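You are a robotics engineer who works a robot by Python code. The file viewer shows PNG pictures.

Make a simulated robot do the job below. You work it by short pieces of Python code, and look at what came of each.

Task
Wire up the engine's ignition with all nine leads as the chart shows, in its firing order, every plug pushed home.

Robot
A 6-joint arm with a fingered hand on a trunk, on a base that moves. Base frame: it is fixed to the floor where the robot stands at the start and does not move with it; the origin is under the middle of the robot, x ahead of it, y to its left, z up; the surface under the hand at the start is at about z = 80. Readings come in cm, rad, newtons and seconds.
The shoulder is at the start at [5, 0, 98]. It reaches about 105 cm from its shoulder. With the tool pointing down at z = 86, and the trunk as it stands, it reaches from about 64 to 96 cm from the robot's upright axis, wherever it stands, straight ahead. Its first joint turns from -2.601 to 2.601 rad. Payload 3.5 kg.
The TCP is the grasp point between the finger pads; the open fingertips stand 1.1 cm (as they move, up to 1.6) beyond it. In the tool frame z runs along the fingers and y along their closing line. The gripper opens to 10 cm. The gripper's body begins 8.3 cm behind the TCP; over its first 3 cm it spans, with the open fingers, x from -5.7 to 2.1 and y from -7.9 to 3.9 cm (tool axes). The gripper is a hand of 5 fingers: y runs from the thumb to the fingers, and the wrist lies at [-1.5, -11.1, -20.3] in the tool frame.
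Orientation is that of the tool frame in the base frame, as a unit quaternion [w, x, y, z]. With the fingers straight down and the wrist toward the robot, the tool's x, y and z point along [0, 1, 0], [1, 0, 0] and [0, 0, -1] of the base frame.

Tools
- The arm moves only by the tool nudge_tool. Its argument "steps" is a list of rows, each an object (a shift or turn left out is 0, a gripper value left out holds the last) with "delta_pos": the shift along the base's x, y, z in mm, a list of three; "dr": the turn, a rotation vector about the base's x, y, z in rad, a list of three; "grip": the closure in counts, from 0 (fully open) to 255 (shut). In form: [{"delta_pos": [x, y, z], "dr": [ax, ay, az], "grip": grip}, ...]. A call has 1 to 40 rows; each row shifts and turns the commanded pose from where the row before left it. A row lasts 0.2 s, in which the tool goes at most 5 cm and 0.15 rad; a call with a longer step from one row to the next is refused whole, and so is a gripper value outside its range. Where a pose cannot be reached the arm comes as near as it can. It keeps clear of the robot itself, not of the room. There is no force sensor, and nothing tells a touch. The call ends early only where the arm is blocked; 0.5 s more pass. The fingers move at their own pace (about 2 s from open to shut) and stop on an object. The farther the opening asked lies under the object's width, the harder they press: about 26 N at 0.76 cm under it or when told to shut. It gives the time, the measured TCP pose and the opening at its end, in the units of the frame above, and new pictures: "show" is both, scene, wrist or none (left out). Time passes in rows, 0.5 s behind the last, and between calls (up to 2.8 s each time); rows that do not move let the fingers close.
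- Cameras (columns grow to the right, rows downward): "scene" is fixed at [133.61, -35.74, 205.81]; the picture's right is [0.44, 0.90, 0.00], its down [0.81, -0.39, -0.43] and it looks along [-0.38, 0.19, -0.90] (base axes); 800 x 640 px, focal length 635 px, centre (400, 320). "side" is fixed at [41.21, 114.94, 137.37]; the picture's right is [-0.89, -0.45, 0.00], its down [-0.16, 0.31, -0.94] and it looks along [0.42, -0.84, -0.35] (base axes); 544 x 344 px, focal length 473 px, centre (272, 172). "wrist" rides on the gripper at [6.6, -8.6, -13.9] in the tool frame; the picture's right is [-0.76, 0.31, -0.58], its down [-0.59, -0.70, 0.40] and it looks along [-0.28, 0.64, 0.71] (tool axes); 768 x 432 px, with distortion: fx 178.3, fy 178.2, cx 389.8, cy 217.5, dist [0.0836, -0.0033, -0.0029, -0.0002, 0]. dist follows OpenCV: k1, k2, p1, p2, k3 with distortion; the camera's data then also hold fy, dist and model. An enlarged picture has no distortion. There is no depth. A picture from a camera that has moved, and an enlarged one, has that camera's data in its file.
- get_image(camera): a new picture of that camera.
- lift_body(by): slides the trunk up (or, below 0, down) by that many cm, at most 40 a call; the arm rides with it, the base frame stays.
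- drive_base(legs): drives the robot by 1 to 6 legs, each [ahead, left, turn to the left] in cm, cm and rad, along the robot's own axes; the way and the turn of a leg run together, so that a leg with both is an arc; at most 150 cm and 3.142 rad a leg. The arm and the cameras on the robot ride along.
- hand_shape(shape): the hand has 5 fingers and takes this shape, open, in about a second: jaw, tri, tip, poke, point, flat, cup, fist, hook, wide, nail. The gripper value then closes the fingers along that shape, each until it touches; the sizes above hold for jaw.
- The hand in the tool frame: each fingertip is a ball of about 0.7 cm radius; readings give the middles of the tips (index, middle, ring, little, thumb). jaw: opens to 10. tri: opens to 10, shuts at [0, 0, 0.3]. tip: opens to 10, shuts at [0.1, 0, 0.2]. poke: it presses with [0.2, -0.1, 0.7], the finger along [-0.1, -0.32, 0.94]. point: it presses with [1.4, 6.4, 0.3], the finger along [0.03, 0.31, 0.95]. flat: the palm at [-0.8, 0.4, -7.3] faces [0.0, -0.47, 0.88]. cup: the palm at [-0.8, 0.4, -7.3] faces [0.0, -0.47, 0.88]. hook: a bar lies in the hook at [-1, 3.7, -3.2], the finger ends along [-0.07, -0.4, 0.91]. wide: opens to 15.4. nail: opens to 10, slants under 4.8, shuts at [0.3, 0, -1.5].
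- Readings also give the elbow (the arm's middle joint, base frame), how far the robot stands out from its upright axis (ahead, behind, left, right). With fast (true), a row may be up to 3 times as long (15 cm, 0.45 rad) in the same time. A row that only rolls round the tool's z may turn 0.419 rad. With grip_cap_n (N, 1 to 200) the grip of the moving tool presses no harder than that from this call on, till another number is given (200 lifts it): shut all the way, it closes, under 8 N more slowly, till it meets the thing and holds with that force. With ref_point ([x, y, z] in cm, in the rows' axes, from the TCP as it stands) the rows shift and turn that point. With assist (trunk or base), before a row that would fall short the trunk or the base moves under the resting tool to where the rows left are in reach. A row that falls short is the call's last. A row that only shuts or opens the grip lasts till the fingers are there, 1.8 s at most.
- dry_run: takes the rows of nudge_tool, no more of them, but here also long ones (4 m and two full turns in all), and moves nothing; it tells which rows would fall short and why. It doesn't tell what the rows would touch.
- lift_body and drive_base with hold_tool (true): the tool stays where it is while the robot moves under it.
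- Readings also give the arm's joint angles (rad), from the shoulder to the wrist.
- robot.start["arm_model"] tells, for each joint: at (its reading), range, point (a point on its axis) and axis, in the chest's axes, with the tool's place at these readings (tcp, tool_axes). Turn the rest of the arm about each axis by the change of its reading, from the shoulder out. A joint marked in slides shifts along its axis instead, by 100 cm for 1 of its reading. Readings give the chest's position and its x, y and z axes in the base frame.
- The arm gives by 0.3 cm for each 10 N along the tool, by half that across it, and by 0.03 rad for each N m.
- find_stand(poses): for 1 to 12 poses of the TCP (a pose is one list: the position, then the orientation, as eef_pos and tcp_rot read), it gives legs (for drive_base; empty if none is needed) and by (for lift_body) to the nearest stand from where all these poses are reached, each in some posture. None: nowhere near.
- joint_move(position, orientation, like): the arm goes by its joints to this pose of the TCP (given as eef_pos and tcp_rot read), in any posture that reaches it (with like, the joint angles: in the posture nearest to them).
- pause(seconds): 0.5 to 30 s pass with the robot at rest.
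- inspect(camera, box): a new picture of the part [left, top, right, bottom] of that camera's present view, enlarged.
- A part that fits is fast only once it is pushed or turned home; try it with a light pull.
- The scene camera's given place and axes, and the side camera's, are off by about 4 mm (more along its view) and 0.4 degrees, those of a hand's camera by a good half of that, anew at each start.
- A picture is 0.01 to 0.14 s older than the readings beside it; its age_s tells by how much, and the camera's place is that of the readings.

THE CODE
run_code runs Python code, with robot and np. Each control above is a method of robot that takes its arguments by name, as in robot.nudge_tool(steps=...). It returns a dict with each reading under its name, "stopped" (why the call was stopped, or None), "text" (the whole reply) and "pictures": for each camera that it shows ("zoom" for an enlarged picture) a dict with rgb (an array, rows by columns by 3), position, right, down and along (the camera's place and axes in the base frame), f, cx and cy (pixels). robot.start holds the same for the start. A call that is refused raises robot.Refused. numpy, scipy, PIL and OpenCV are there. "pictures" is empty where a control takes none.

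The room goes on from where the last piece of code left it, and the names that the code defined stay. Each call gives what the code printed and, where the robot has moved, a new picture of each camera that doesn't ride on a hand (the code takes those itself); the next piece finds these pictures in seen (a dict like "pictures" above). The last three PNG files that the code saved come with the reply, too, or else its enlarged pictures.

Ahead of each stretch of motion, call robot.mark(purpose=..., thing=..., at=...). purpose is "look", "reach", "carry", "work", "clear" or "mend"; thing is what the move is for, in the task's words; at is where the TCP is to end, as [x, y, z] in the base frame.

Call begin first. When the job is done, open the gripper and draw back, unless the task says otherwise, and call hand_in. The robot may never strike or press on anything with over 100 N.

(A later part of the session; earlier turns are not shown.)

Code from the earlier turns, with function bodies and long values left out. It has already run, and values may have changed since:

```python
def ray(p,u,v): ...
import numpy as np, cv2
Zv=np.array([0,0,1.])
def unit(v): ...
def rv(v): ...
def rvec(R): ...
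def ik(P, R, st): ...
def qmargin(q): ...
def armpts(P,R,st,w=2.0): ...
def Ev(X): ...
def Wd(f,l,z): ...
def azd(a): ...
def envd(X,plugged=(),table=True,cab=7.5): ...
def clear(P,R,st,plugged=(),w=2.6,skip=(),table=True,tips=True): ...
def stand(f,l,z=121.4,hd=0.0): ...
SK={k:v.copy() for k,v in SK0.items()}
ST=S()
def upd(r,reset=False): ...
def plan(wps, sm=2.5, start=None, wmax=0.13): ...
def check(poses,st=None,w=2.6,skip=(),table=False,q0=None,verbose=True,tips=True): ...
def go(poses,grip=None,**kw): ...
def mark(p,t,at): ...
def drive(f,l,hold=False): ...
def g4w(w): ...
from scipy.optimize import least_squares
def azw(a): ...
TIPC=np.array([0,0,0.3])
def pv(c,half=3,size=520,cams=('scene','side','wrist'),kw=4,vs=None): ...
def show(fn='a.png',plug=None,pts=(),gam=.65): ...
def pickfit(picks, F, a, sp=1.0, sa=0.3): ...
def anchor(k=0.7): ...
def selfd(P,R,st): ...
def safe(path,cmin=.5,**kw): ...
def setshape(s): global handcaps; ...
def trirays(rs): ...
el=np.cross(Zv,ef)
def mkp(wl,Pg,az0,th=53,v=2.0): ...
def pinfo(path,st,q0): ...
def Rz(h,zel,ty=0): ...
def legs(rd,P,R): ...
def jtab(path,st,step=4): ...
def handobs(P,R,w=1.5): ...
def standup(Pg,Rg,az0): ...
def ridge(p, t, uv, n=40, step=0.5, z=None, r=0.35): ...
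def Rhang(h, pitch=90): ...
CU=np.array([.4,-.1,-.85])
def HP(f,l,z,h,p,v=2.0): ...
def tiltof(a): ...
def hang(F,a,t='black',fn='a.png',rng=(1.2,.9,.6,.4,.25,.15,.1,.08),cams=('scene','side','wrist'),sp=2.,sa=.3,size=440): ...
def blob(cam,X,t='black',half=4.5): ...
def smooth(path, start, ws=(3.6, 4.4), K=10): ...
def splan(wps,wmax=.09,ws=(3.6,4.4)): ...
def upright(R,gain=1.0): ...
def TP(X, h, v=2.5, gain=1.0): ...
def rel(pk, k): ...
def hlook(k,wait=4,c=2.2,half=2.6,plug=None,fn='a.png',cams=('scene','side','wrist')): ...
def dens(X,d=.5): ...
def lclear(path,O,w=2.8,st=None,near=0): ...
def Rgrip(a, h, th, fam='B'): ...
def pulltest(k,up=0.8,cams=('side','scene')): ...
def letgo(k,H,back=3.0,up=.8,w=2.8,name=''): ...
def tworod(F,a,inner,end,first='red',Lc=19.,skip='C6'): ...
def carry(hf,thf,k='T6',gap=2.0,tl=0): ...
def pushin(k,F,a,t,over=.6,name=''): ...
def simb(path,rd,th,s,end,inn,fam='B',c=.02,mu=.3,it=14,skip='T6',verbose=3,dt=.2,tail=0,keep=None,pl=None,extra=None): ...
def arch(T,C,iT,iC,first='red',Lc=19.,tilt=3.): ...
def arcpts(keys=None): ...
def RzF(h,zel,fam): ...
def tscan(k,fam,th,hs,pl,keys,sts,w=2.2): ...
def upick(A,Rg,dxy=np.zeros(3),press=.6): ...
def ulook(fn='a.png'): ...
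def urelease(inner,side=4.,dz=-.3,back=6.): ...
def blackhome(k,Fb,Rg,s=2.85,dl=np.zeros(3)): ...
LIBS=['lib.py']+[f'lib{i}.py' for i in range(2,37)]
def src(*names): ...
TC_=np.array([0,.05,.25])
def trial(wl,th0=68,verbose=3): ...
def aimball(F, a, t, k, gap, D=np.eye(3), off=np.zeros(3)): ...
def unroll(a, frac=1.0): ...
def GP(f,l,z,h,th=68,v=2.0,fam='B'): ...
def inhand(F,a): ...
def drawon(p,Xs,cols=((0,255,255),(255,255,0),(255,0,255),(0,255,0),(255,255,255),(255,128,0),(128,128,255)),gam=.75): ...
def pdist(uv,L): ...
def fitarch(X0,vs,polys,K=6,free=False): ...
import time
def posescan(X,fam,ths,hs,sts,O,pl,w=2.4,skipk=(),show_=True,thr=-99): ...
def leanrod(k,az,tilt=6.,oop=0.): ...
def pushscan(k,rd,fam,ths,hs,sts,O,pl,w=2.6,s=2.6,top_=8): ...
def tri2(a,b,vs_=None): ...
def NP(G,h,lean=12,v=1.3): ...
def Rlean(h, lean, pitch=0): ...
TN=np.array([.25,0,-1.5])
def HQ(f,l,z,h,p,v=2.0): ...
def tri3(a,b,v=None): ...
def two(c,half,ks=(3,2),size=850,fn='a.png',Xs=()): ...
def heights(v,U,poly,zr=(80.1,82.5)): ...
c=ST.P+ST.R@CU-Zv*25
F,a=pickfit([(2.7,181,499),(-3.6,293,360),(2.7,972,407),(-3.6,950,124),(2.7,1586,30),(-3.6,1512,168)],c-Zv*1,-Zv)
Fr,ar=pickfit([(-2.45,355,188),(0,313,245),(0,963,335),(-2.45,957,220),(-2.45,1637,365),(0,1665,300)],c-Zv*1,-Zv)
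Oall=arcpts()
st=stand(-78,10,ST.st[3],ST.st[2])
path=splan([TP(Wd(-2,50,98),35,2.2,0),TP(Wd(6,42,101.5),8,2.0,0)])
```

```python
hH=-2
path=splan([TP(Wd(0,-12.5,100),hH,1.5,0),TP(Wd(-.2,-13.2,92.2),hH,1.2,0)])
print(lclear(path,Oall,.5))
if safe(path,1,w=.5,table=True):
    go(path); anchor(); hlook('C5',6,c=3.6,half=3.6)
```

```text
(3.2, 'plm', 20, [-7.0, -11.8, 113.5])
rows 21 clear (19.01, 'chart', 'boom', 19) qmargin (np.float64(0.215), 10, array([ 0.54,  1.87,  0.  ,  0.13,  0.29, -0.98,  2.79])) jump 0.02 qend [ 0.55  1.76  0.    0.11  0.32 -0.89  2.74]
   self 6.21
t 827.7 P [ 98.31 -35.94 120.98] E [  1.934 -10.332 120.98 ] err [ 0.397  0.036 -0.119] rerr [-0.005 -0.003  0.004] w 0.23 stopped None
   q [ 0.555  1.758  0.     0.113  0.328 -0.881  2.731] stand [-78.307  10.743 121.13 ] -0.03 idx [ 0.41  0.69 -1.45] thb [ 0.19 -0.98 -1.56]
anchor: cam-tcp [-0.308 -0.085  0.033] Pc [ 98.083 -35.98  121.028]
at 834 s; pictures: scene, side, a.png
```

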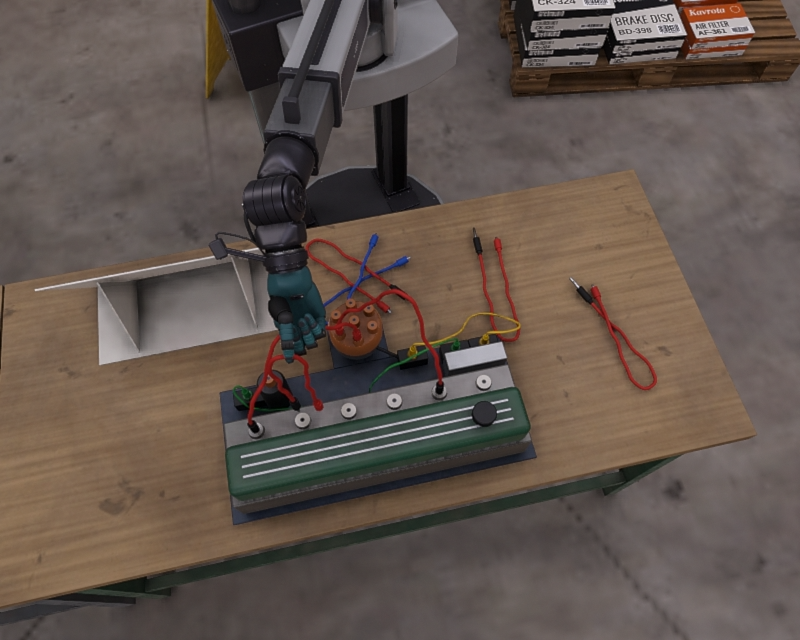

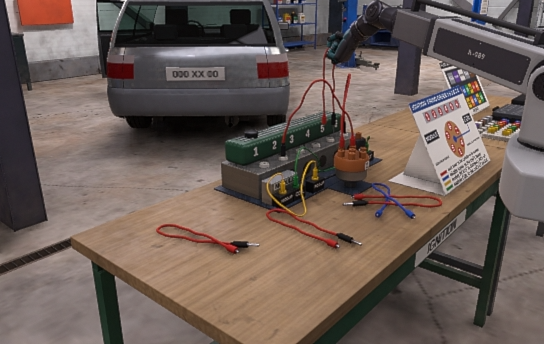

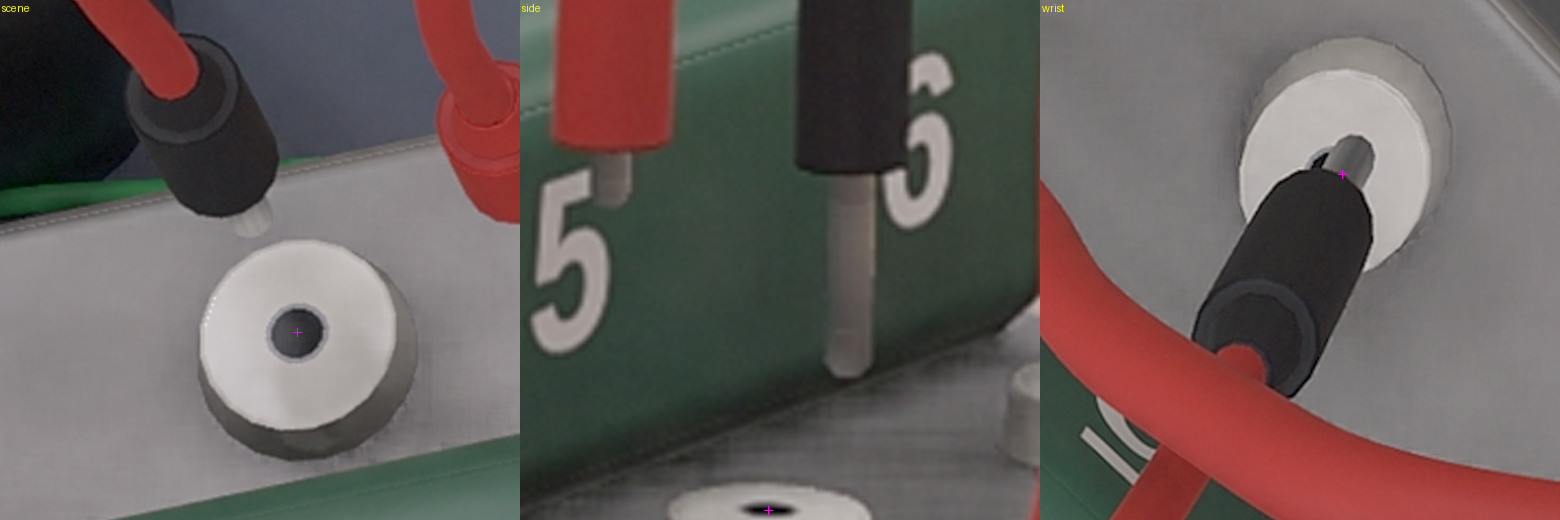

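```python
B=rel([((252,217),(297,333)),((849,355),(768,510)),((1353,155),(1333,168))],'C5')
Tp=rel([((182,92),(297,333)),((1255,337),(1333,168))],'C5'); print('tilt',tiltof(unit(B-Tp)))
d=SK['C5']+Zv*(.35+.3)-B
go(splan([(ST.Pc+d,None,.5)])); hlook('C5',4,c=1.4,half=2.0)
```

```text
rel f,l,z [-1.07 -0.14  2.39] resid [0.03, 0.05, 0.03]
rel f,l,z [-0.84 -0.16  8.76] resid [0.0, 0.0]
tilt [-2.1  0.2]
t 836.8 P [ 99.04 -35.79 119.21] E [  2.609 -10.016 119.21 ] err [-0.113  0.303 -0.074] rerr [0.    0.    0.002] w 0.23 stopped None
   q [ 0.545  1.726  0.     0.117  0.326 -0.85   2.731] stand [-78.309  10.753 121.13 ] -0.03 idx [ 0.41  0.69 -1.45] thb [ 0.19 -0.98 -1.56]
at 841 s; pictures: scene, side, a.png
```

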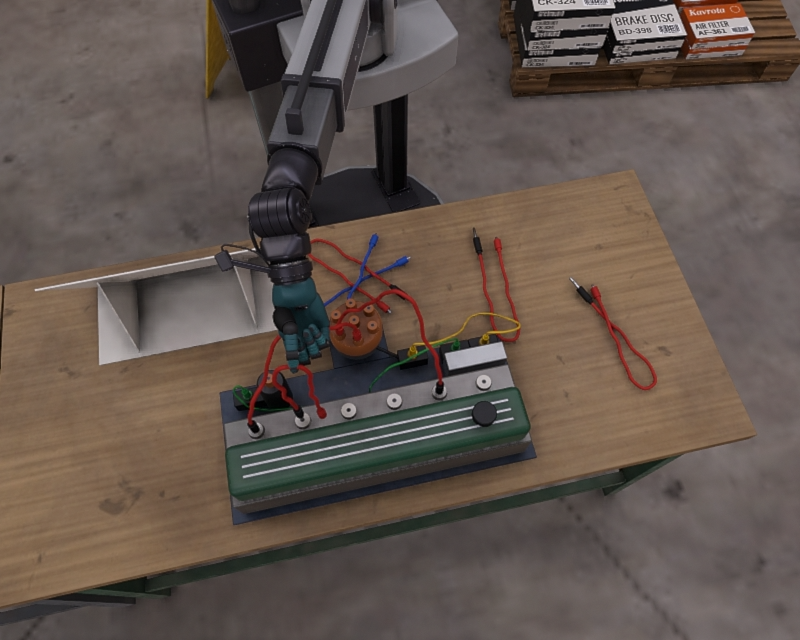

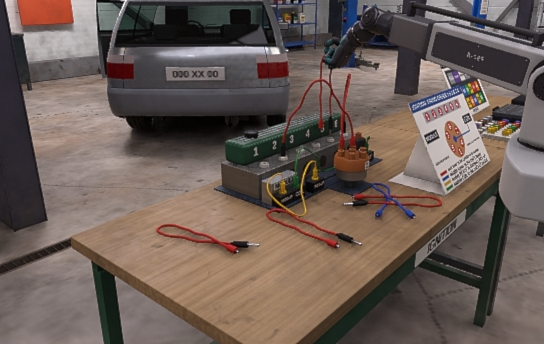

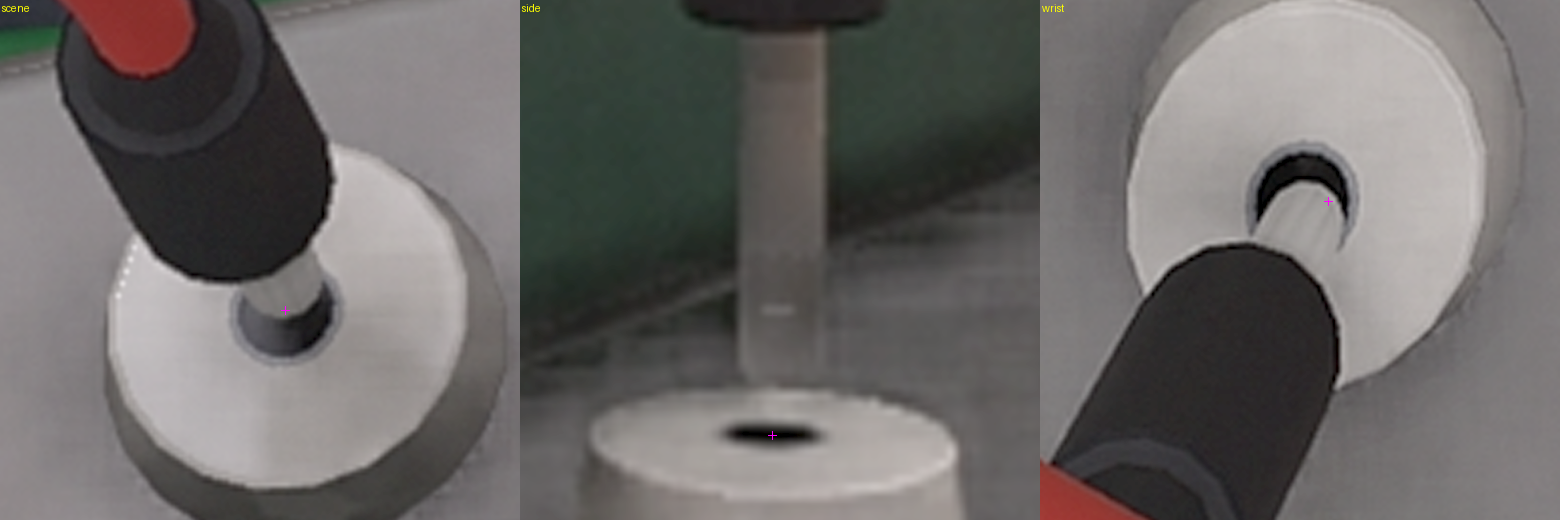

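```python
B=rel([((283,278),(286,311)),((781,350),(772,435)),((1308,222),(1303,201))],'C5')
d=SK['C5']-B; d[2]=0
mark('work','set black plug of lead 5 into cylinder 5',ST.Pc+d-Zv*1.75)
go(splan([(ST.Pc+d-Zv*.15,None,.2),(ST.Pc+d-Zv*1.75,None,.3)])); hlook('C5',1,c=2.6,half=3.6)
```

```text
rel f,l,z [-0.09  0.07  0.68] resid [0.04, 0.02, 0.04]
t 843.9 P [ 99.13 -35.99 117.56] E [  2.743 -10.189 117.56 ] err [-0.093  0.196  0.026] rerr [-0.001 -0.     0.002] w 0.22 stopped None
   q [ 0.548  1.698  0.     0.117  0.337 -0.824  2.716] stand [-78.309  10.753 121.13 ] -0.03 idx [ 0.41  0.69 -1.45] thb [ 0.36 -0.95 -1.58]
at 845 s; pictures: scene, side, a.png
```

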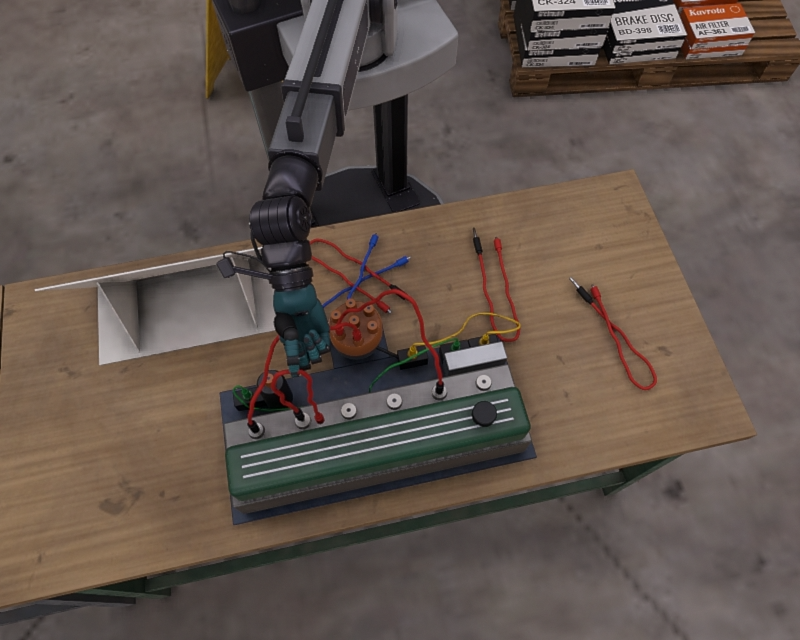

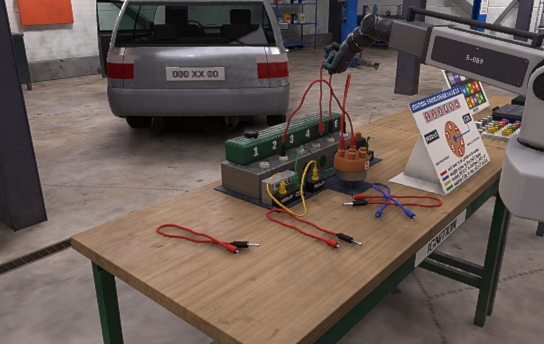

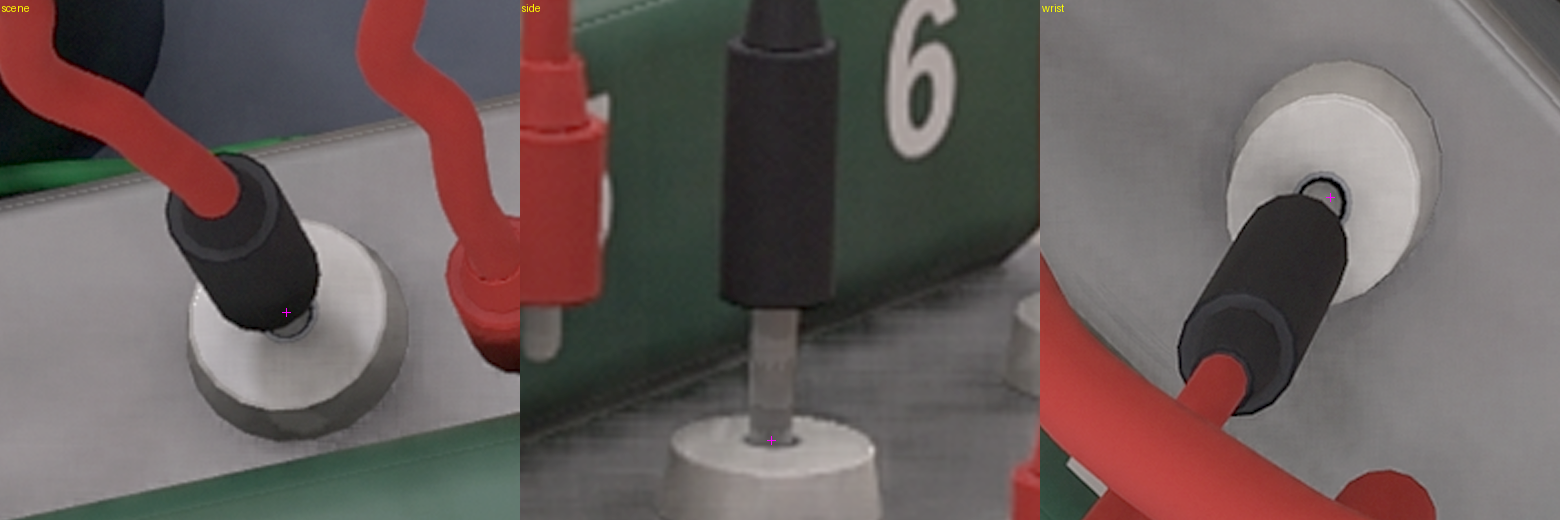

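```python
print(Ev(ST.P+ST.R@TN))
P1=ST.Pc+azd(88)*4.5-Zv*.35; P2=P1-ST.Rc[:,2]*5-Zv*.3
print(lclear([(P1,ST.Rc),((P1+P2)/2,ST.Rc),(P2,ST.Rc)],Oall,3.0))
urelease(88,4.5,-.35,5.)
vs=two(Wd(-3,-8,103),17,(2.8,2.8))
```

```text
[[  1.236 -10.395 117.559]]
(2.2, 'plm', 1, [-8.1, -10.0, 112.3])
rows 18 clear (13.37, 'pT2', 'plm', 17) qmargin (np.float64(0.194), 11, array([ 0.48,  1.69,  0.  ,  0.11,  0.27, -0.79,  2.81])) jump 0.02 qend [ 0.5   1.7   0.    0.06  0.29 -0.81  2.78]
   self 6.18
t 849.8 P [ 95.4  -30.38 116.87] E [ -2.196  -5.608 116.87 ] err [-0.207  0.144 -0.   ] rerr [-0.002  0.001 -0.   ] w 3.0 stopped None
   q [ 0.496  1.7    0.     0.056  0.284 -0.81   2.784] stand [-78.331  10.758 121.13 ] -0.03 idx [ 0.22  2.25 -1.31] thb [ 0.21 -2.37 -1.46]
at 853 s; pictures: scene, side, a.png
```

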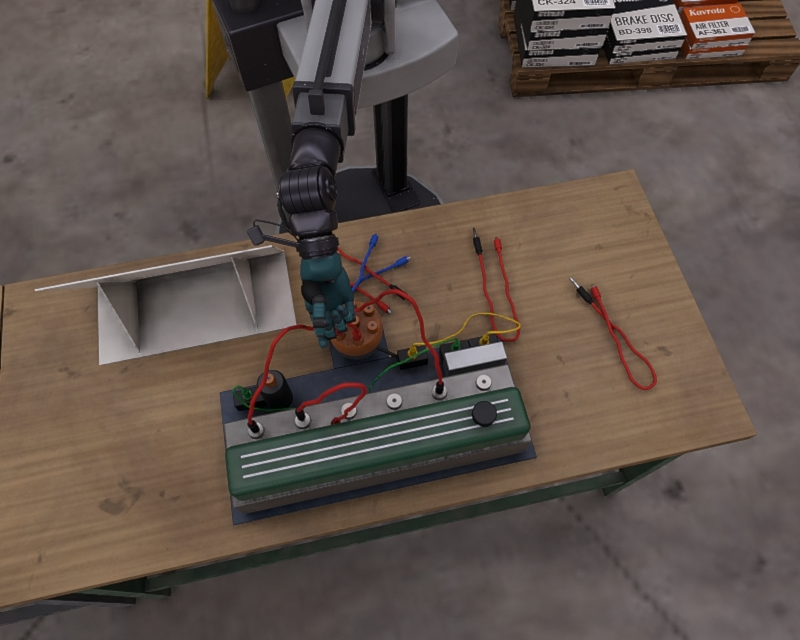

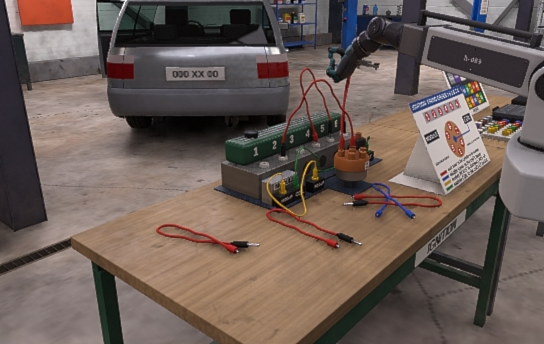

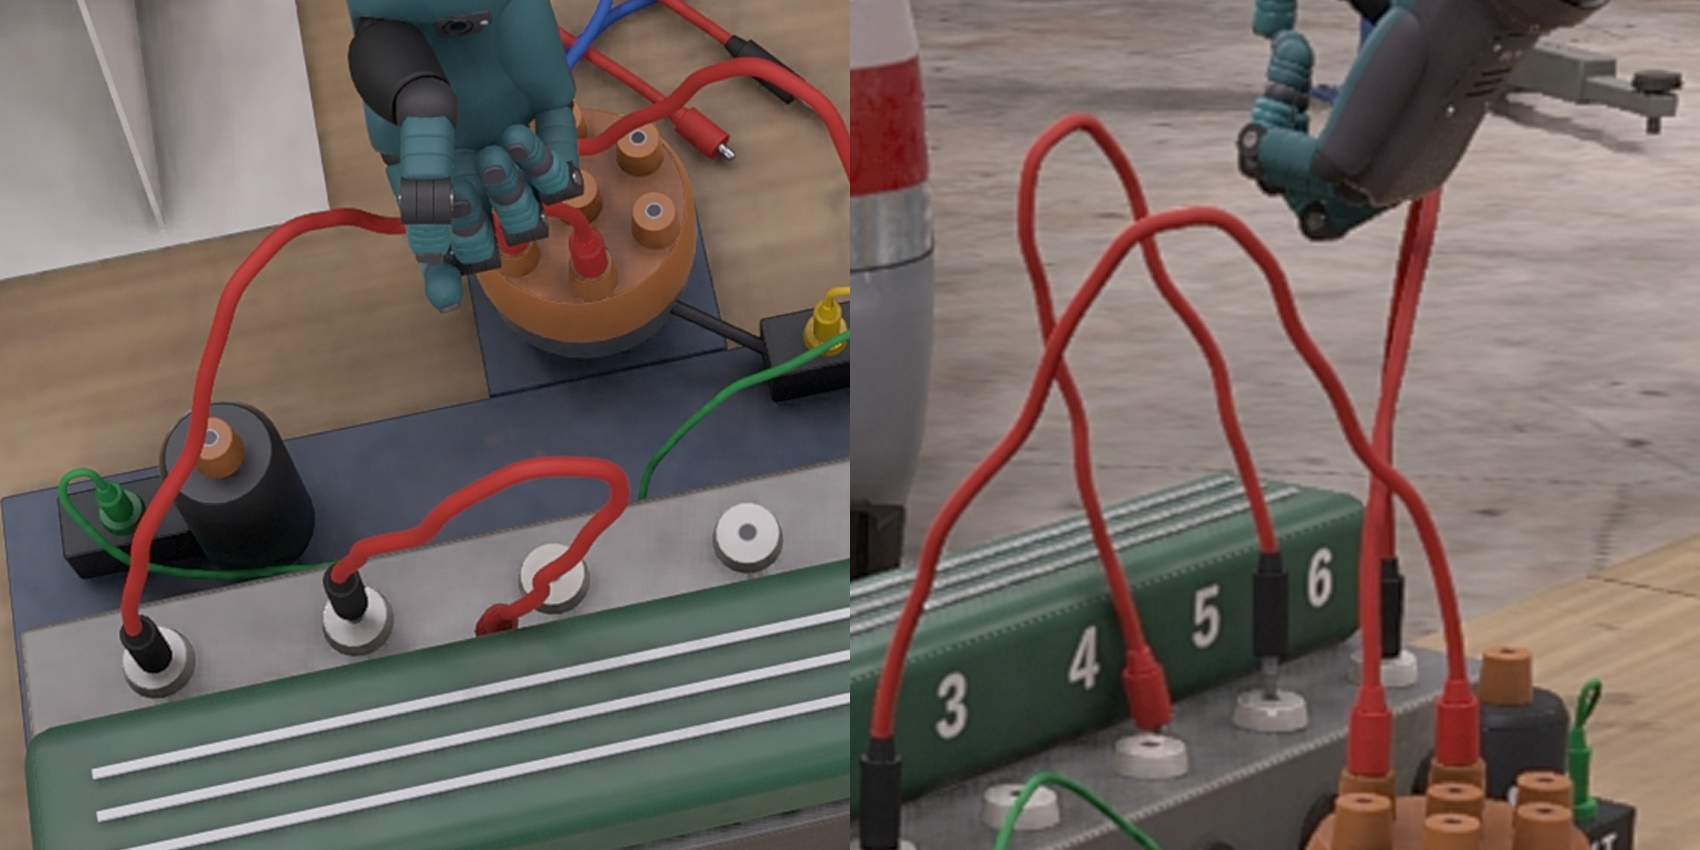

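```python
code='''
def polytri(v,ps,pd,n=40):
    # 3D line from two hand-traced polylines that run the same way
    def rs(L,m):
        L=np.array(L,float); s=np.r_[0,np.cumsum(np.linalg.norm(np.diff(L,axis=0),axis=1))]; t=np.linspace(0,s[-1],m); return np.stack([np.interp(t,s,L[:,j]) for j in (0,1)],1)
    A=rs(ps,160); B=rs(pd,160)-[v[0]['rgb'].shape[1],0]
    dA=np.array([ray(v[0],*p)[1] for p in A]); dB=np.array([ray(v[1],*p)[1] for p in B]); oA,oB=v[0]['position'],v[1]['position']
    N=np.cross(dA[:,None],dB[None]); C=np.abs(N@(oB-oA))/np.linalg.norm(N,axis=2); D=np.full((161,161),1e9); D[0,0]=0
    for i in range(160):
        for j in range(160): D[i+1,j+1]=C[i,j]**2+min(D[i,j],D[i,j+1]+.02,D[i+1,j]+.02)
    i=j=160; X=[]
    while i>0 and j>0:
        X.append(trirays([(oA,dA[i-1]),(oB,dB[j-1])])[0]); m=np.argmin([D[i-1,j-1],D[i-1,j]+.02,D[i,j-1]+.02]); i,j=[(i-1,j-1),(i-1,j),(i,j-1)][m]
    X=np.array(X[::-1]); from scipy.ndimage import uniform_filter1d; X=uniform_filter1d(X,7,axis=0,mode='nearest')
    s=np.r_[0,np.cumsum(np.linalg.norm(np.diff(X,axis=0),axis=1))]; t=np.linspace(0,s[-1],n); print('length',round(s[-1],1))
    return np.stack([np.interp(t,s,X[:,k]) for k in range(3)],1)
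'''
open('lib41.py','w').write(code); exec(code); LIBS.append('lib41.py')
H5=polytri(vs,[(340,578),(355,550),(395,540),(425,530),(440,503),(480,482),(530,467),(580,466),(612,474),(620,495),(605,522),(578,555),(545,578),(535,598),(500,615)],
 [(1270,552),(1260,505),(1240,455),(1225,410),(1218,360),(1195,320),(1165,282),(1145,235),(1130,185),(1105,135),(1082,121),(1055,133),(1032,165),(1027,230),(1040,290),(1055,360),(1078,420),(1085,490),(1110,570),(1138,648)],n=24)
print(Ev(H5).round(1).tolist())
setshape('tip')
F,a=hang(SK['C5']+Zv*1.95,unit(-Zv-el*.08),'black',cams=('scene','side'),rng=(.4,.25,.15,.1,.08),sp=.2,sa=.15,fn='b.png')
Fk,ak=F,a
class _R: pass
rdh=_R(); rdh.X=np.vstack([F,F-a*4.5,H5[1:],H5[-1]+unit(H5[-1]-H5[-3])*3.3,H5[-1]+unit(H5[-1]-H5[-3])*4.2])
sts=[stand(-78,l,121.1) for l in (-35,-25,-15,-5,10.7,20,30)]
pushscan('C5',rdh,'B',(50,58,66,73),range(-40,51,10),sts,arcpts(['2','6','g']),ST.plugged,top_=14)
```

```text
length 46.4
[[0.3, -12.9, 96.5], [0.3, -12.1, 98.4], [0.6, -11.4, 100.2], [1.3, -11.1, 102.1], [1.8, -10.9, 104.1], [2.4, -10.3, 105.8], [2.9, -9.1, 107.4], [2.4, -7.6, 108.3], [2.6, -6.7, 110.0], [3.1, -6.1, 111.9], [3.6, -5.3, 113.7], [3.9, -3.7, 114.7], [4.1, -1.9, 114.0], [4.3, -1.1, 112.3], [4.4, -1.4, 110.3], [4.4, -2.0, 108.4], [4.4, -2.6, 106.5], [4.4, -3.5, 104.7], [4.2, -4.3, 102.8], [4.2, -4.9, 100.9], [3.7, -5.1, 98.9], [3.2, -5.4, 97.0], [2.7, -5.9, 95.1], [2.4, -6.7, 93.3]]
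black F [  0.08 -13.07  92.12] tip [ -0.03 -13.2   89.13] tilt [-2.  -2.4] [('scene', 34, 0.027), ('side', 31, 0.026)]
5.0 B 73 -20 [-78.0, -25.0] (1.5, 'cover', 'thb') (1.0, 'plm', 0, [-2.8, -17.6, 104.1]) own (0.3, 'cam') red 2.1
4.9 B 50 20 [-78.0, 11.0] (0.9, 'sCT', 'lit') (-0.5, 'cam', 0, [-8.9, -7.9, 108.4]) own (2.6, 'thb') red 3.2
4.7 B 58 30 [-78.0, 11.0] (1.2, 'cover', 'idx') (-0.7, 'cam', 0, [-8.6, -8.7, 109.6]) own (2.5, 'mid') red 3.5
4.6 B 58 -20 [-78.0, -25.0] (1.5, 'cover', 'thb') (-0.8, 'boom', 0, [-11.6, 4.1, 110.0]) own (1.1, 'cam') red 2.1
4.5 B 58 40 [-78.0, 20.0] (0.9, 'cover', 'idx') (-0.9, 'plm', 0, [-1.7, -19.3, 101.2]) own (2.6, 'mid') red 3.8
4.5 B 66 40 [-78.0, -35.0] (0.9, 'cover', 'idx') (-0.9, 'plm', 0, [-2.0, -18.9, 102.0]) own (2.2, 'mid') red 3.8
4.4 B 58 20 [-78.0, -5.0] (1.5, 'cover', 'idx') (-1.0, 'fln', 0, [-9.2, -7.3, 107.6]) own (2.4, 'mid') red 3.2
4.3 B 50 10 [-78.0, -5.0] (1.2, 'sCT', 'lit') (-1.1, 'fln', 0, [-9.8, -6.2, 106.1]) own (2.5, 'thb') red 2.9
4.3 B 50 30 [-78.0, 20.0] (1.2, 'cover', 'idx') (-1.1, 'cam', 1, [-8.9, -7.9, 108.4]) own (2.8, 'thb') red 3.5
4.2 B 73 -30 [-78.0, -25.0] (0.9, 'cover', 'thb') (0.6, 'boom', 1, [-8.9, -7.9, 108.4]) own (0.1, 'cam') red 2.1
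4.1 B 66 -20 [-78.0, -35.0] (1.5, 'cover', 'thb') (1.1, 'fln', 0, [-9.3, -7.0, 107.2]) own (-0.2, 'cam') red 2.1
4.1 B 66 30 [-78.0, -35.0] (1.2, 'cover', 'idx') (-1.3, 'fln', 0, [-8.7, -8.4, 109.2]) own (2.1, 'mid') red 3.5
4.1 B 73 -10 [-78.0, -35.0] (1.9, 'cover', 'thb') (0.7, 'plm', 0, [-2.8, -17.6, 104.1]) own (0.0, 'cam') red 2.3
3.9 B 66 50 [-78.0, -35.0] (0.7, 'cover', 'idx') (-1.2, 'plm', 0, [-1.7, -19.3, 101.2]) own (2.3, 'mid') red 4.1
at 853 s; pictures: b.png
```

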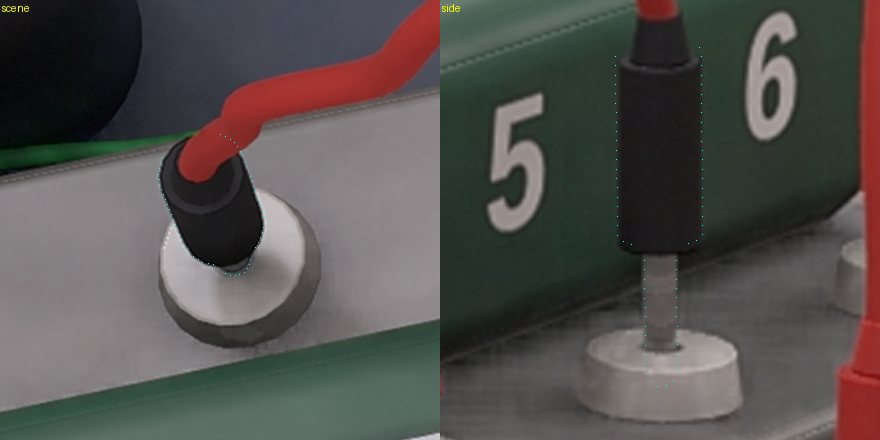

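```python
O2=arcpts(['2']); O6=arcpts(['6']); own=dens(H5)
for l in (10.7,-10,-28):
    st=stand(-78,l,121.1,ST.st[2])
    for th in (60,66,72):
        o=[]
        for h in (-25,-15,-5,5):
            R=RzF(h,th,'B'); ps_=[(SK['C5']+Zv*z-R@TIPC,R) for z in (4.7,2.6)]
            a2=lclear(ps_,O2,2.6,st); a6=lclear(ps_,O6,2.6,st); ow=lclear(ps_[:1],own,2.6,st,near=3); c=clear(*ps_[1],st,ST.plugged,skip=('sC5',))
            o.append(f"h{h}: 2 {a2[0]} {a2[1]} 6 {a6[0]} {a6[1]} own {ow[0]} {ow[1]} env {c[0]:.1f}")
        print(l,th,' | '.join(o))
```

```text
10.7 60 h-25: 2 -2.9 boom 6 1.2 fln own 0.2 cam env 1.3 | h-15: 2 -1.5 boom 6 -0.7 fln own 1.2 cam env 1.7 | h-5: 2 -1.4 boom 6 -2.5 fln own 1.6 mid env 2.0 | h5: 2 0.5 boom 6 -3.6 fln own 1.8 mid env 2.0
10.7 66 h-25: 2 -1.6 boom 6 1.6 plm own -0.3 cam env 1.3 | h-15: 2 -0.9 boom 6 0.3 fln own -0.0 cam env 1.7 | h-5: 2 -0.2 boom 6 -1.4 fln own 1.0 cam env 2.0 | h5: 2 0.8 boom 6 -3.1 fln own 1.5 mid env 2.0
10.7 72 h-25: 2 -0.9 boom 6 1.1 plm own 0.2 cam env 1.2 | h-15: 2 -0.2 boom 6 0.8 plm own -0.0 cam env 1.7 | h-5: 2 0.7 boom 6 -0.2 fln own 0.1 cam env 2.0 | h5: 2 1.3 boom 6 -1.7 fln own 1.0 cam env 2.0
-10 60 h-25: 2 -1.3 boom 6 1.2 fln own 0.2 cam env 1.3 | h-15: 2 -0.9 boom 6 -0.7 fln own 1.2 cam env 1.7 | h-5: 2 -0.8 boom 6 -2.5 fln own 1.6 mid env 2.0 | h5: 2 0.3 boom 6 -3.6 fln own 1.8 mid env 2.0
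-10 66 h-25: 2 -0.0 boom 6 1.6 plm own -0.3 cam env 1.3 | h-15: 2 0.6 boom 6 0.3 fln own -0.0 cam env 1.7 | h-5: 2 -0.1 boom 6 -1.4 fln own 1.0 cam env 2.0 | h5: 2 0.8 boom 6 -3.1 fln own 1.5 mid env 2.0
-10 72 h-25: 2 -0.5 boom 6 1.1 plm own 0.2 cam env 1.2 | h-15: 2 1.3 boom 6 0.8 plm own -0.0 cam env 1.7 | h-5: 2 1.5 boom 6 -0.2 fln own 0.1 cam env 2.0 | h5: 2 1.6 boom 6 -1.7 fln own 1.0 cam env 2.0
-28 60 h-25: 2 -0.1 boom 6 1.2 fln own 0.2 cam env 1.3 | h-15: 2 -1.2 boom 6 -0.7 fln own 1.2 cam env 1.7 | h-5: 2 -1.0 boom 6 -2.5 fln own 1.6 mid env 1.8 | h5: 2 -0.3 boom 6 -3.6 fln own 1.8 mid env 1.4
-28 66 h-25: 2 1.1 boom 6 1.3 boom own -0.3 cam env 1.3 | h-15: 2 0.5 boom 6 0.3 fln own -0.0 cam env 1.7 | h-5: 2 0.1 boom 6 -1.4 fln own 1.0 cam env 2.0 | h5: 2 0.9 boom 6 -3.1 fln own 1.5 mid env 2.0
-28 72 h-25: 2 1.4 boom 6 0.4 boom own 0.2 cam env 1.2 | h-15: 2 2.5 boom 6 0.8 plm own -0.0 cam env 1.7 | h-5: 2 1.5 boom 6 -0.2 fln own 0.1 cam env 2.0 | h5: 2 1.6 boom 6 -1.7 fln own 1.0 cam env 2.0
at 853 s; pictures: none, as the robot has not moved
```

```python
code='''
from scipy.spatial import cKDTree
def lerp(A,B,t): return A[0]+(B[0]-A[0])*t, rv(rvec(B[1]@A[1].T)*t)@A[1]
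def optpath(A,W,B,O,w=2.6,st=None,mg=1.5,mh=1.0,n=5,it=25,skip=(),near=0,reg=.04,pl=None,extra=None,qm=.08):
    # A,B: end poses; W: guessed way poses; O: points of cables to keep off
    st=st or ST.st; T=cKDTree(O); pl=ST.plugged if pl is None else pl; q0=min(ik(*A,st),key=lambda x:np.abs(x-ST.q)[4:].sum())
    def way(x): return [(P+d[:3],rv(d[3:]/15)@R) for (P,R),d in zip([w_[:2] for w_ in W],x.reshape(-1,6))]
    cache={}
    def seg(a,b):
        key=(a[0].tobytes(),a[1].tobytes(),b[0].tobytes(),b[1].tobytes())
        if key in cache: return cache[key]
        r=[]
        for t in (np.arange(n)+1)/n:
            P,R=lerp(a,b,t); X,rr,nm=armpts(P,R,st,w); d=T.query(X,distance_upper_bound=8)[0]-rr-.35
            if near: d[np.linalg.norm(X-P,axis=1)<near]=9
            v=np.clip(mg-d,0,None); r.append(np.linalg.norm(v,4))
            D=envd(X,pl,True,cab=3.4); e=np.min([x for k,x in D.items() if k not in skip],0)-rr; r.append(3*np.linalg.norm(np.clip(mh-e,0,None),4))
            q=ik(P,R,st)[0 if q0[5]<0 else 1]; r+=[30*max(0,qm-qmargin(q)),max(0,1-selfd(P,R,st))]
            if extra: r+=list(extra(P,R))
        r+=list(reg*(b[0]-a[0]))+list(reg*15*rvec(b[1]@a[1].T)); cache[key]=np.array(r); return cache[key]
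    def res(x):
        L=[A]+way(x)+[B]; return np.concatenate([seg(a,b) for a,b in zip(L,L[1:])]+[x*.015])
    s=least_squares(res,np.zeros(6*len(W)),diff_step=None,max_nfev=it,jac=lambda x:np.stack([(res(x+e*.05)-res(x))/.05 for e in np.eye(len(x))],1),x_scale=2.)
    out=way(s.x)
    for P,R in out:
        z=R[:,2]; print('  wp',Ev(P)[0].round(1),'h %.0f zel %.0f roll %.0f'%(azw(z)+13.7,-np.degrees(np.arcsin(z[2])),np.degrees(np.arcsin(R[2,1]))))
    return out
def report(path,obs,w=2.6,near=0):
    for k,O in obs.items(): print('  ',k,lclear(path,O,w,near=near))
'''
open('lib42.py','w').write(code); exec(code); LIBS.append('lib42.py')
hP,thP=-6,69
Rg=Rgrip(ak,hP,thP); Pg=Fk-ak*2.5-Rg@TC_; Ppre=Pg-azd(hP)*2.2+Zv*.8
print(ik(Pg,Rg,ST.st)[0].round(2),ST.q)
t0=time.time()
A_=(ST.Pc,ST.Rc); Rmid=lerp(A_,(Pg,Rg),.6)[1]
W=optpath(A_,[(Wd(-4,-4,116),Rmid),(Wd(-4,-6,107),Rg),(Wd(-3.5,-10,99),Rg)],(Ppre,Rg),np.vstack([Oall,own]),w=3.0,skip=('sC5',))
print(time.time()-t0)
path=plan([(P,R,1.8) for P,R in W]+[(Ppre,Rg,1.0)],sm=2)
report(path,{'2':O2,'6':O6,'own':own},3.0); check(path,w=3)
for i,p_ in enumerate(path): print(i,Ev(p_[0])[0].round(1),lclear([p_],O2,3)[:2],lclear([p_],O6,3)[:2],lclear([p_],own,3)[:2])
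```

```text
[ 0.38  1.45  0.    0.2  -0.73 -1.16  1.8 ] [ 0.496  1.7    0.     0.056  0.284 -0.81   2.784]
  wp [ -3.7  -4.4 115.5] h 14 zel 42 roll -33
  wp [ -0.4  -6.8 106. ] h -35 zel 74 roll 7
  wp [ -0.6  -6.4 103.9] h -107 zel 83 roll 7
78.43886685371399
   2 (-0.0, 'boom', 30, [-11.1, 5.5, 112.6])
   6 (-1.2, 'fln', 30, [-9.3, -7.0, 107.2])
   own (-0.1, 'cam', 25, [4.3, -1.4, 113.0])
rows 31 clear (3.91, 'cover', 'thb', 28) qmargin (np.float64(0.238), 0, array([ 0.5 ,  1.7 ,  0.  ,  0.06,  0.27, -0.83,  2.76])) jump 0.1 qend [ 0.39  1.46  0.    0.18 -0.73 -1.17  1.8 ]
0 [ -2.   -5.7 116.8] (5.5, 'plm') (2.7, 'plm') (4.4, 'idx')
1 [ -2.2  -5.6 116.7] (5.8, 'plm') (2.7, 'idx') (4.6, 'idx')
2 [ -2.4  -5.4 116.6] (6.2, 'lit') (2.6, 'idx') (4.8, 'idx')
3 [ -2.6  -5.3 116.4] (6.5, 'lit') (2.7, 'idx') (5.1, 'idx')
4 [ -2.8  -5.1 116.2] (6.8, 'lit') (2.7, 'idx') (5.4, 'idx')
5 [ -2.9  -5.  116.1] (7.0, 'lit') (2.9, 'idx') (5.7, 'idx')
6 [ -3.1  -4.8 115.9] (7.2, 'lit') (3.0, 'idx') (5.6, 'thb')
7 [ -3.3  -4.7 115.8] (7.5, 'lit') (3.0, 'mid') (5.7, 'thb')
8 [ -3.5  -4.5 115.6] (7.8, 'lit') (3.0, 'mid') (5.8, 'thb')
9 [ -3.5  -4.5 115.1] (8.1, 'lit') (2.8, 'mid') (5.6, 'thb')
10 [ -3.2  -4.8 114. ] (8.2, 'lit') (2.2, 'mid') (5.1, 'thb')
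11 [ -2.7  -5.1 112.7] (8.3, 'lit') (1.6, 'mid') (4.7, 'thb')
12 [ -2.3  -5.5 111.3] (8.4, 'lit') (1.5, 'mid') (4.2, 'thb')
13 [ -1.8  -5.8 109.9] (7.5, 'fln') (1.6, 'rng') (3.6, 'idx')
14 [ -1.3  -6.2 108.6] (6.5, 'fln') (1.6, 'rng') (3.0, 'idx')
15 [ -0.8  -6.5 107.2] (5.6, 'fln') (1.6, 'lit') (2.7, 'idx')
16 [ -0.5  -6.7 106. ] (5.3, 'fln') (1.6, 'lit') (2.3, 'idx')
17 [ -0.5  -6.6 105. ] (4.6, 'boom') (2.0, 'lit') (1.8, 'idx')
18 [ -0.6  -6.5 104.1] (3.9, 'boom') (2.2, 'lit') (1.4, 'plm')
19 [ -0.7  -6.8 103.3] (3.3, 'boom') (2.1, 'lit') (1.1, 'plm')
20 [ -0.9  -7.4 102.5] (2.8, 'boom') (1.5, 'lit') (1.5, 'plm')
21 [ -1.   -8.  101.8] (2.5, 'boom') (0.8, 'plm') (1.1, 'idx')
22 [ -1.1  -8.6 101. ] (2.0, 'boom') (0.3, 'plm') (0.9, 'idx')
23 [ -1.3  -9.2 100.2] (1.5, 'boom') (0.2, 'plm') (0.8, 'idx')
24 [-1.4 -9.7 99.5] (1.2, 'boom') (0.2, 'plm') (0.2, 'cam')
25 [ -1.6 -10.3  98.7] (1.0, 'boom') (0.1, 'plm') (-0.1, 'cam')
26 [ -1.7 -10.9  97.9] (0.5, 'boom') (0.0, 'plm') (0.1, 'cam')
27 [ -1.8 -11.5  97.2] (0.2, 'boom') (-0.1, 'plm') (0.8, 'cam')
28 [ -2.  -12.1  96.4] (0.0, 'boom') (-0.2, 'plm') (1.5, 'cam')
29 [ -2.1 -12.5  95.8] (-0.0, 'boom') (-0.9, 'fln') (2.0, 'cam')
30 [ -2.1 -12.7  95.7] (-0.0, 'boom') (-1.2, 'fln') (2.1, 'cam')
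at 853 s; pictures: none, as the robot has not moved
```

```python
Ppre=Pg-azd(hP)*1.8+Zv*.8+el*.15
Rh=RzF(-12,75,'B')
path=plan([(W[0][0],W[0][1],2.),(Wd(-1.0,-6.3,106.5),Rh,2.),(Wd(-1.6,-7.3,101.5),RzF(-10,72,'B'),1.6),(Wd(-2.0,-10.5,97.5),RzF(-9,69,'B'),1.3),(Ppre,Rg,1.0)],sm=2)
for i,p_ in enumerate(path):
    if i>7: print(i,Ev(p_[0])[0].round(1),lclear([p_],O2,3)[:2],lclear([p_],O6,3)[:2],lclear([p_],own,3)[:2])
print(safe(path,.5,w=3))
```

```text
8 [ -3.5  -4.5 115.6] (7.8, 'lit') (3.0, 'mid') (5.8, 'thb')
9 [ -3.5  -4.5 115. ] (8.1, 'lit') (2.7, 'mid') (5.6, 'thb')
10 [ -3.2  -4.7 113.8] (8.2, 'lit') (2.1, 'mid') (5.1, 'thb')
11 [ -2.7  -5.1 112.2] (8.2, 'lit') (1.5, 'mid') (4.7, 'thb')
12 [ -2.3  -5.4 110.7] (8.3, 'lit') (1.3, 'mid') (4.2, 'thb')
13 [ -1.8  -5.7 109.2] (7.4, 'fln') (1.5, 'mid') (3.5, 'idx')
14 [ -1.4  -6.1 107.6] (6.5, 'fln') (1.5, 'rng') (3.2, 'idx')
15 [ -1.1  -6.4 106.1] (5.6, 'fln') (1.2, 'lit') (3.1, 'idx')
16 [ -1.2  -6.7 104.6] (4.7, 'fln') (0.5, 'plm') (2.8, 'idx')
17 [ -1.4  -7.  103.1] (3.1, 'boom') (-0.2, 'plm') (2.4, 'idx')
18 [ -1.6  -7.4 101.7] (1.6, 'boom') (-0.9, 'plm') (2.1, 'idx')
19 [ -1.7  -8.  100.6] (0.7, 'boom') (-1.1, 'plm') (1.7, 'idx')
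20 [-1.8 -8.8 99.6] (0.2, 'boom') (-1.0, 'plm') (1.4, 'idx')
21 [-1.9 -9.6 98.6] (-0.1, 'boom') (-1.0, 'plm') (1.3, 'idx')
22 [ -1.9 -10.4  97.7] (-0.4, 'boom') (-0.9, 'plm') (1.3, 'idx')
23 [ -1.9 -11.1  96.9] (-0.4, 'boom') (-0.6, 'plm') (1.3, 'idx')
24 [ -1.8 -11.8  96.3] (-0.2, 'boom') (-0.3, 'plm') (1.4, 'idx')
25 [ -1.7 -12.4  95.8] (-0.1, 'boom') (-0.7, 'fln') (1.7, 'idx')
26 [ -1.7 -12.6  95.7] (0.0, 'boom') (-0.8, 'fln') (1.8, 'cam')
rows 27 clear (3.59, 'cover', 'thb', 26) qmargin (np.float64(0.239), 0, array([ 0.5 ,  1.7 ,  0.  ,  0.06,  0.27, -0.83,  2.76])) jump 0.07 qend [ 0.38  1.46  0.    0.18 -0.73 -1.17  1.8 ]
   self 6.24
True
at 853 s; pictures: scene, side
```

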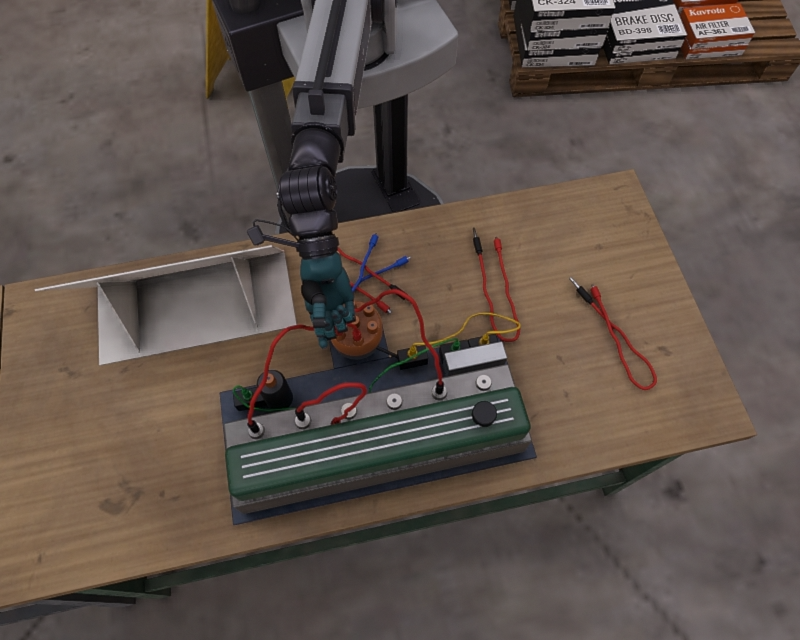

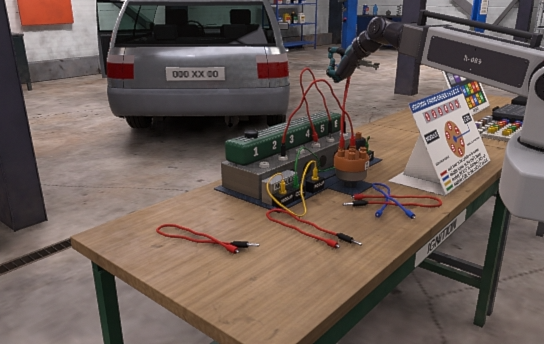

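```python
upd(robot.hand_shape(shape='tip')); setshape('tip')
path=plan([(W[0][0],W[0][1],2.),(Wd(-.8,-6.2,106.5),Rh,2.),(Wd(-.8,-6.8,101.5),RzF(-12,73,'B'),1.6),(Wd(-1.5,-10.3,97.5),RzF(-10,70,'B'),1.3),(Ppre,Rg,1.0)],sm=2)
report(path,{'2':O2,'6':O6,'own':own},3.0)
if safe(path,.5,w=3):
    mark('reach','black plug in cylinder 5',Pg); go(path,grip=g4w(2.6)); anchor()
ENTRY5=path
vs=two(Wd(-4,-7,103),17,(2.8,2.8),fn='b.png')
F,a=hang(Fk,ak,'black',rng=(.4,.25,.15,.1,.08),sp=.2,sa=.15,size=560)
```

```text
2 (-0.3, 'boom', 23, [-11.1, 5.5, 112.6])
   6 (-0.8, 'fln', 26, [-9.3, -7.0, 107.2])
   own (0.7, 'cam', 21, [4.2, -1.8, 113.9])
rows 27 clear (3.48, 'cover', 'thb', 23) qmargin (np.float64(0.239), 0, array([ 0.5 ,  1.7 ,  0.  ,  0.06,  0.27, -0.83,  2.76])) jump 0.07 qend [ 0.38  1.46  0.    0.18 -0.73 -1.17  1.8 ]
   self 6.24
t 859.4 P [ 94.11 -36.82  95.64] E [ -1.943 -12.171  95.64 ] err [-0.144  0.436 -0.012] rerr [-0.004 -0.005  0.002] w 2.44 stopped None
   q [ 0.379  1.457  0.     0.178 -0.737 -1.171  1.806] stand [-78.302  10.765 121.13 ] -0.03 idx [-0.02  1.97  0.46] thb [-0.01 -2.05  0.24]
anchor: cam-tcp [ 0.199 -0.173 -0.088] Pc [ 94.223 -37.011  95.613]
black F [  0.21 -13.18  91.97] tip [  0.12 -13.4   88.98] tilt [-1.8 -4.4] [('scene', 27, 0.039), ('side', 15, 0.017), ('wrist', 65, 0.016)]
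at 859 s; pictures: scene, side, b.png, a.png
```

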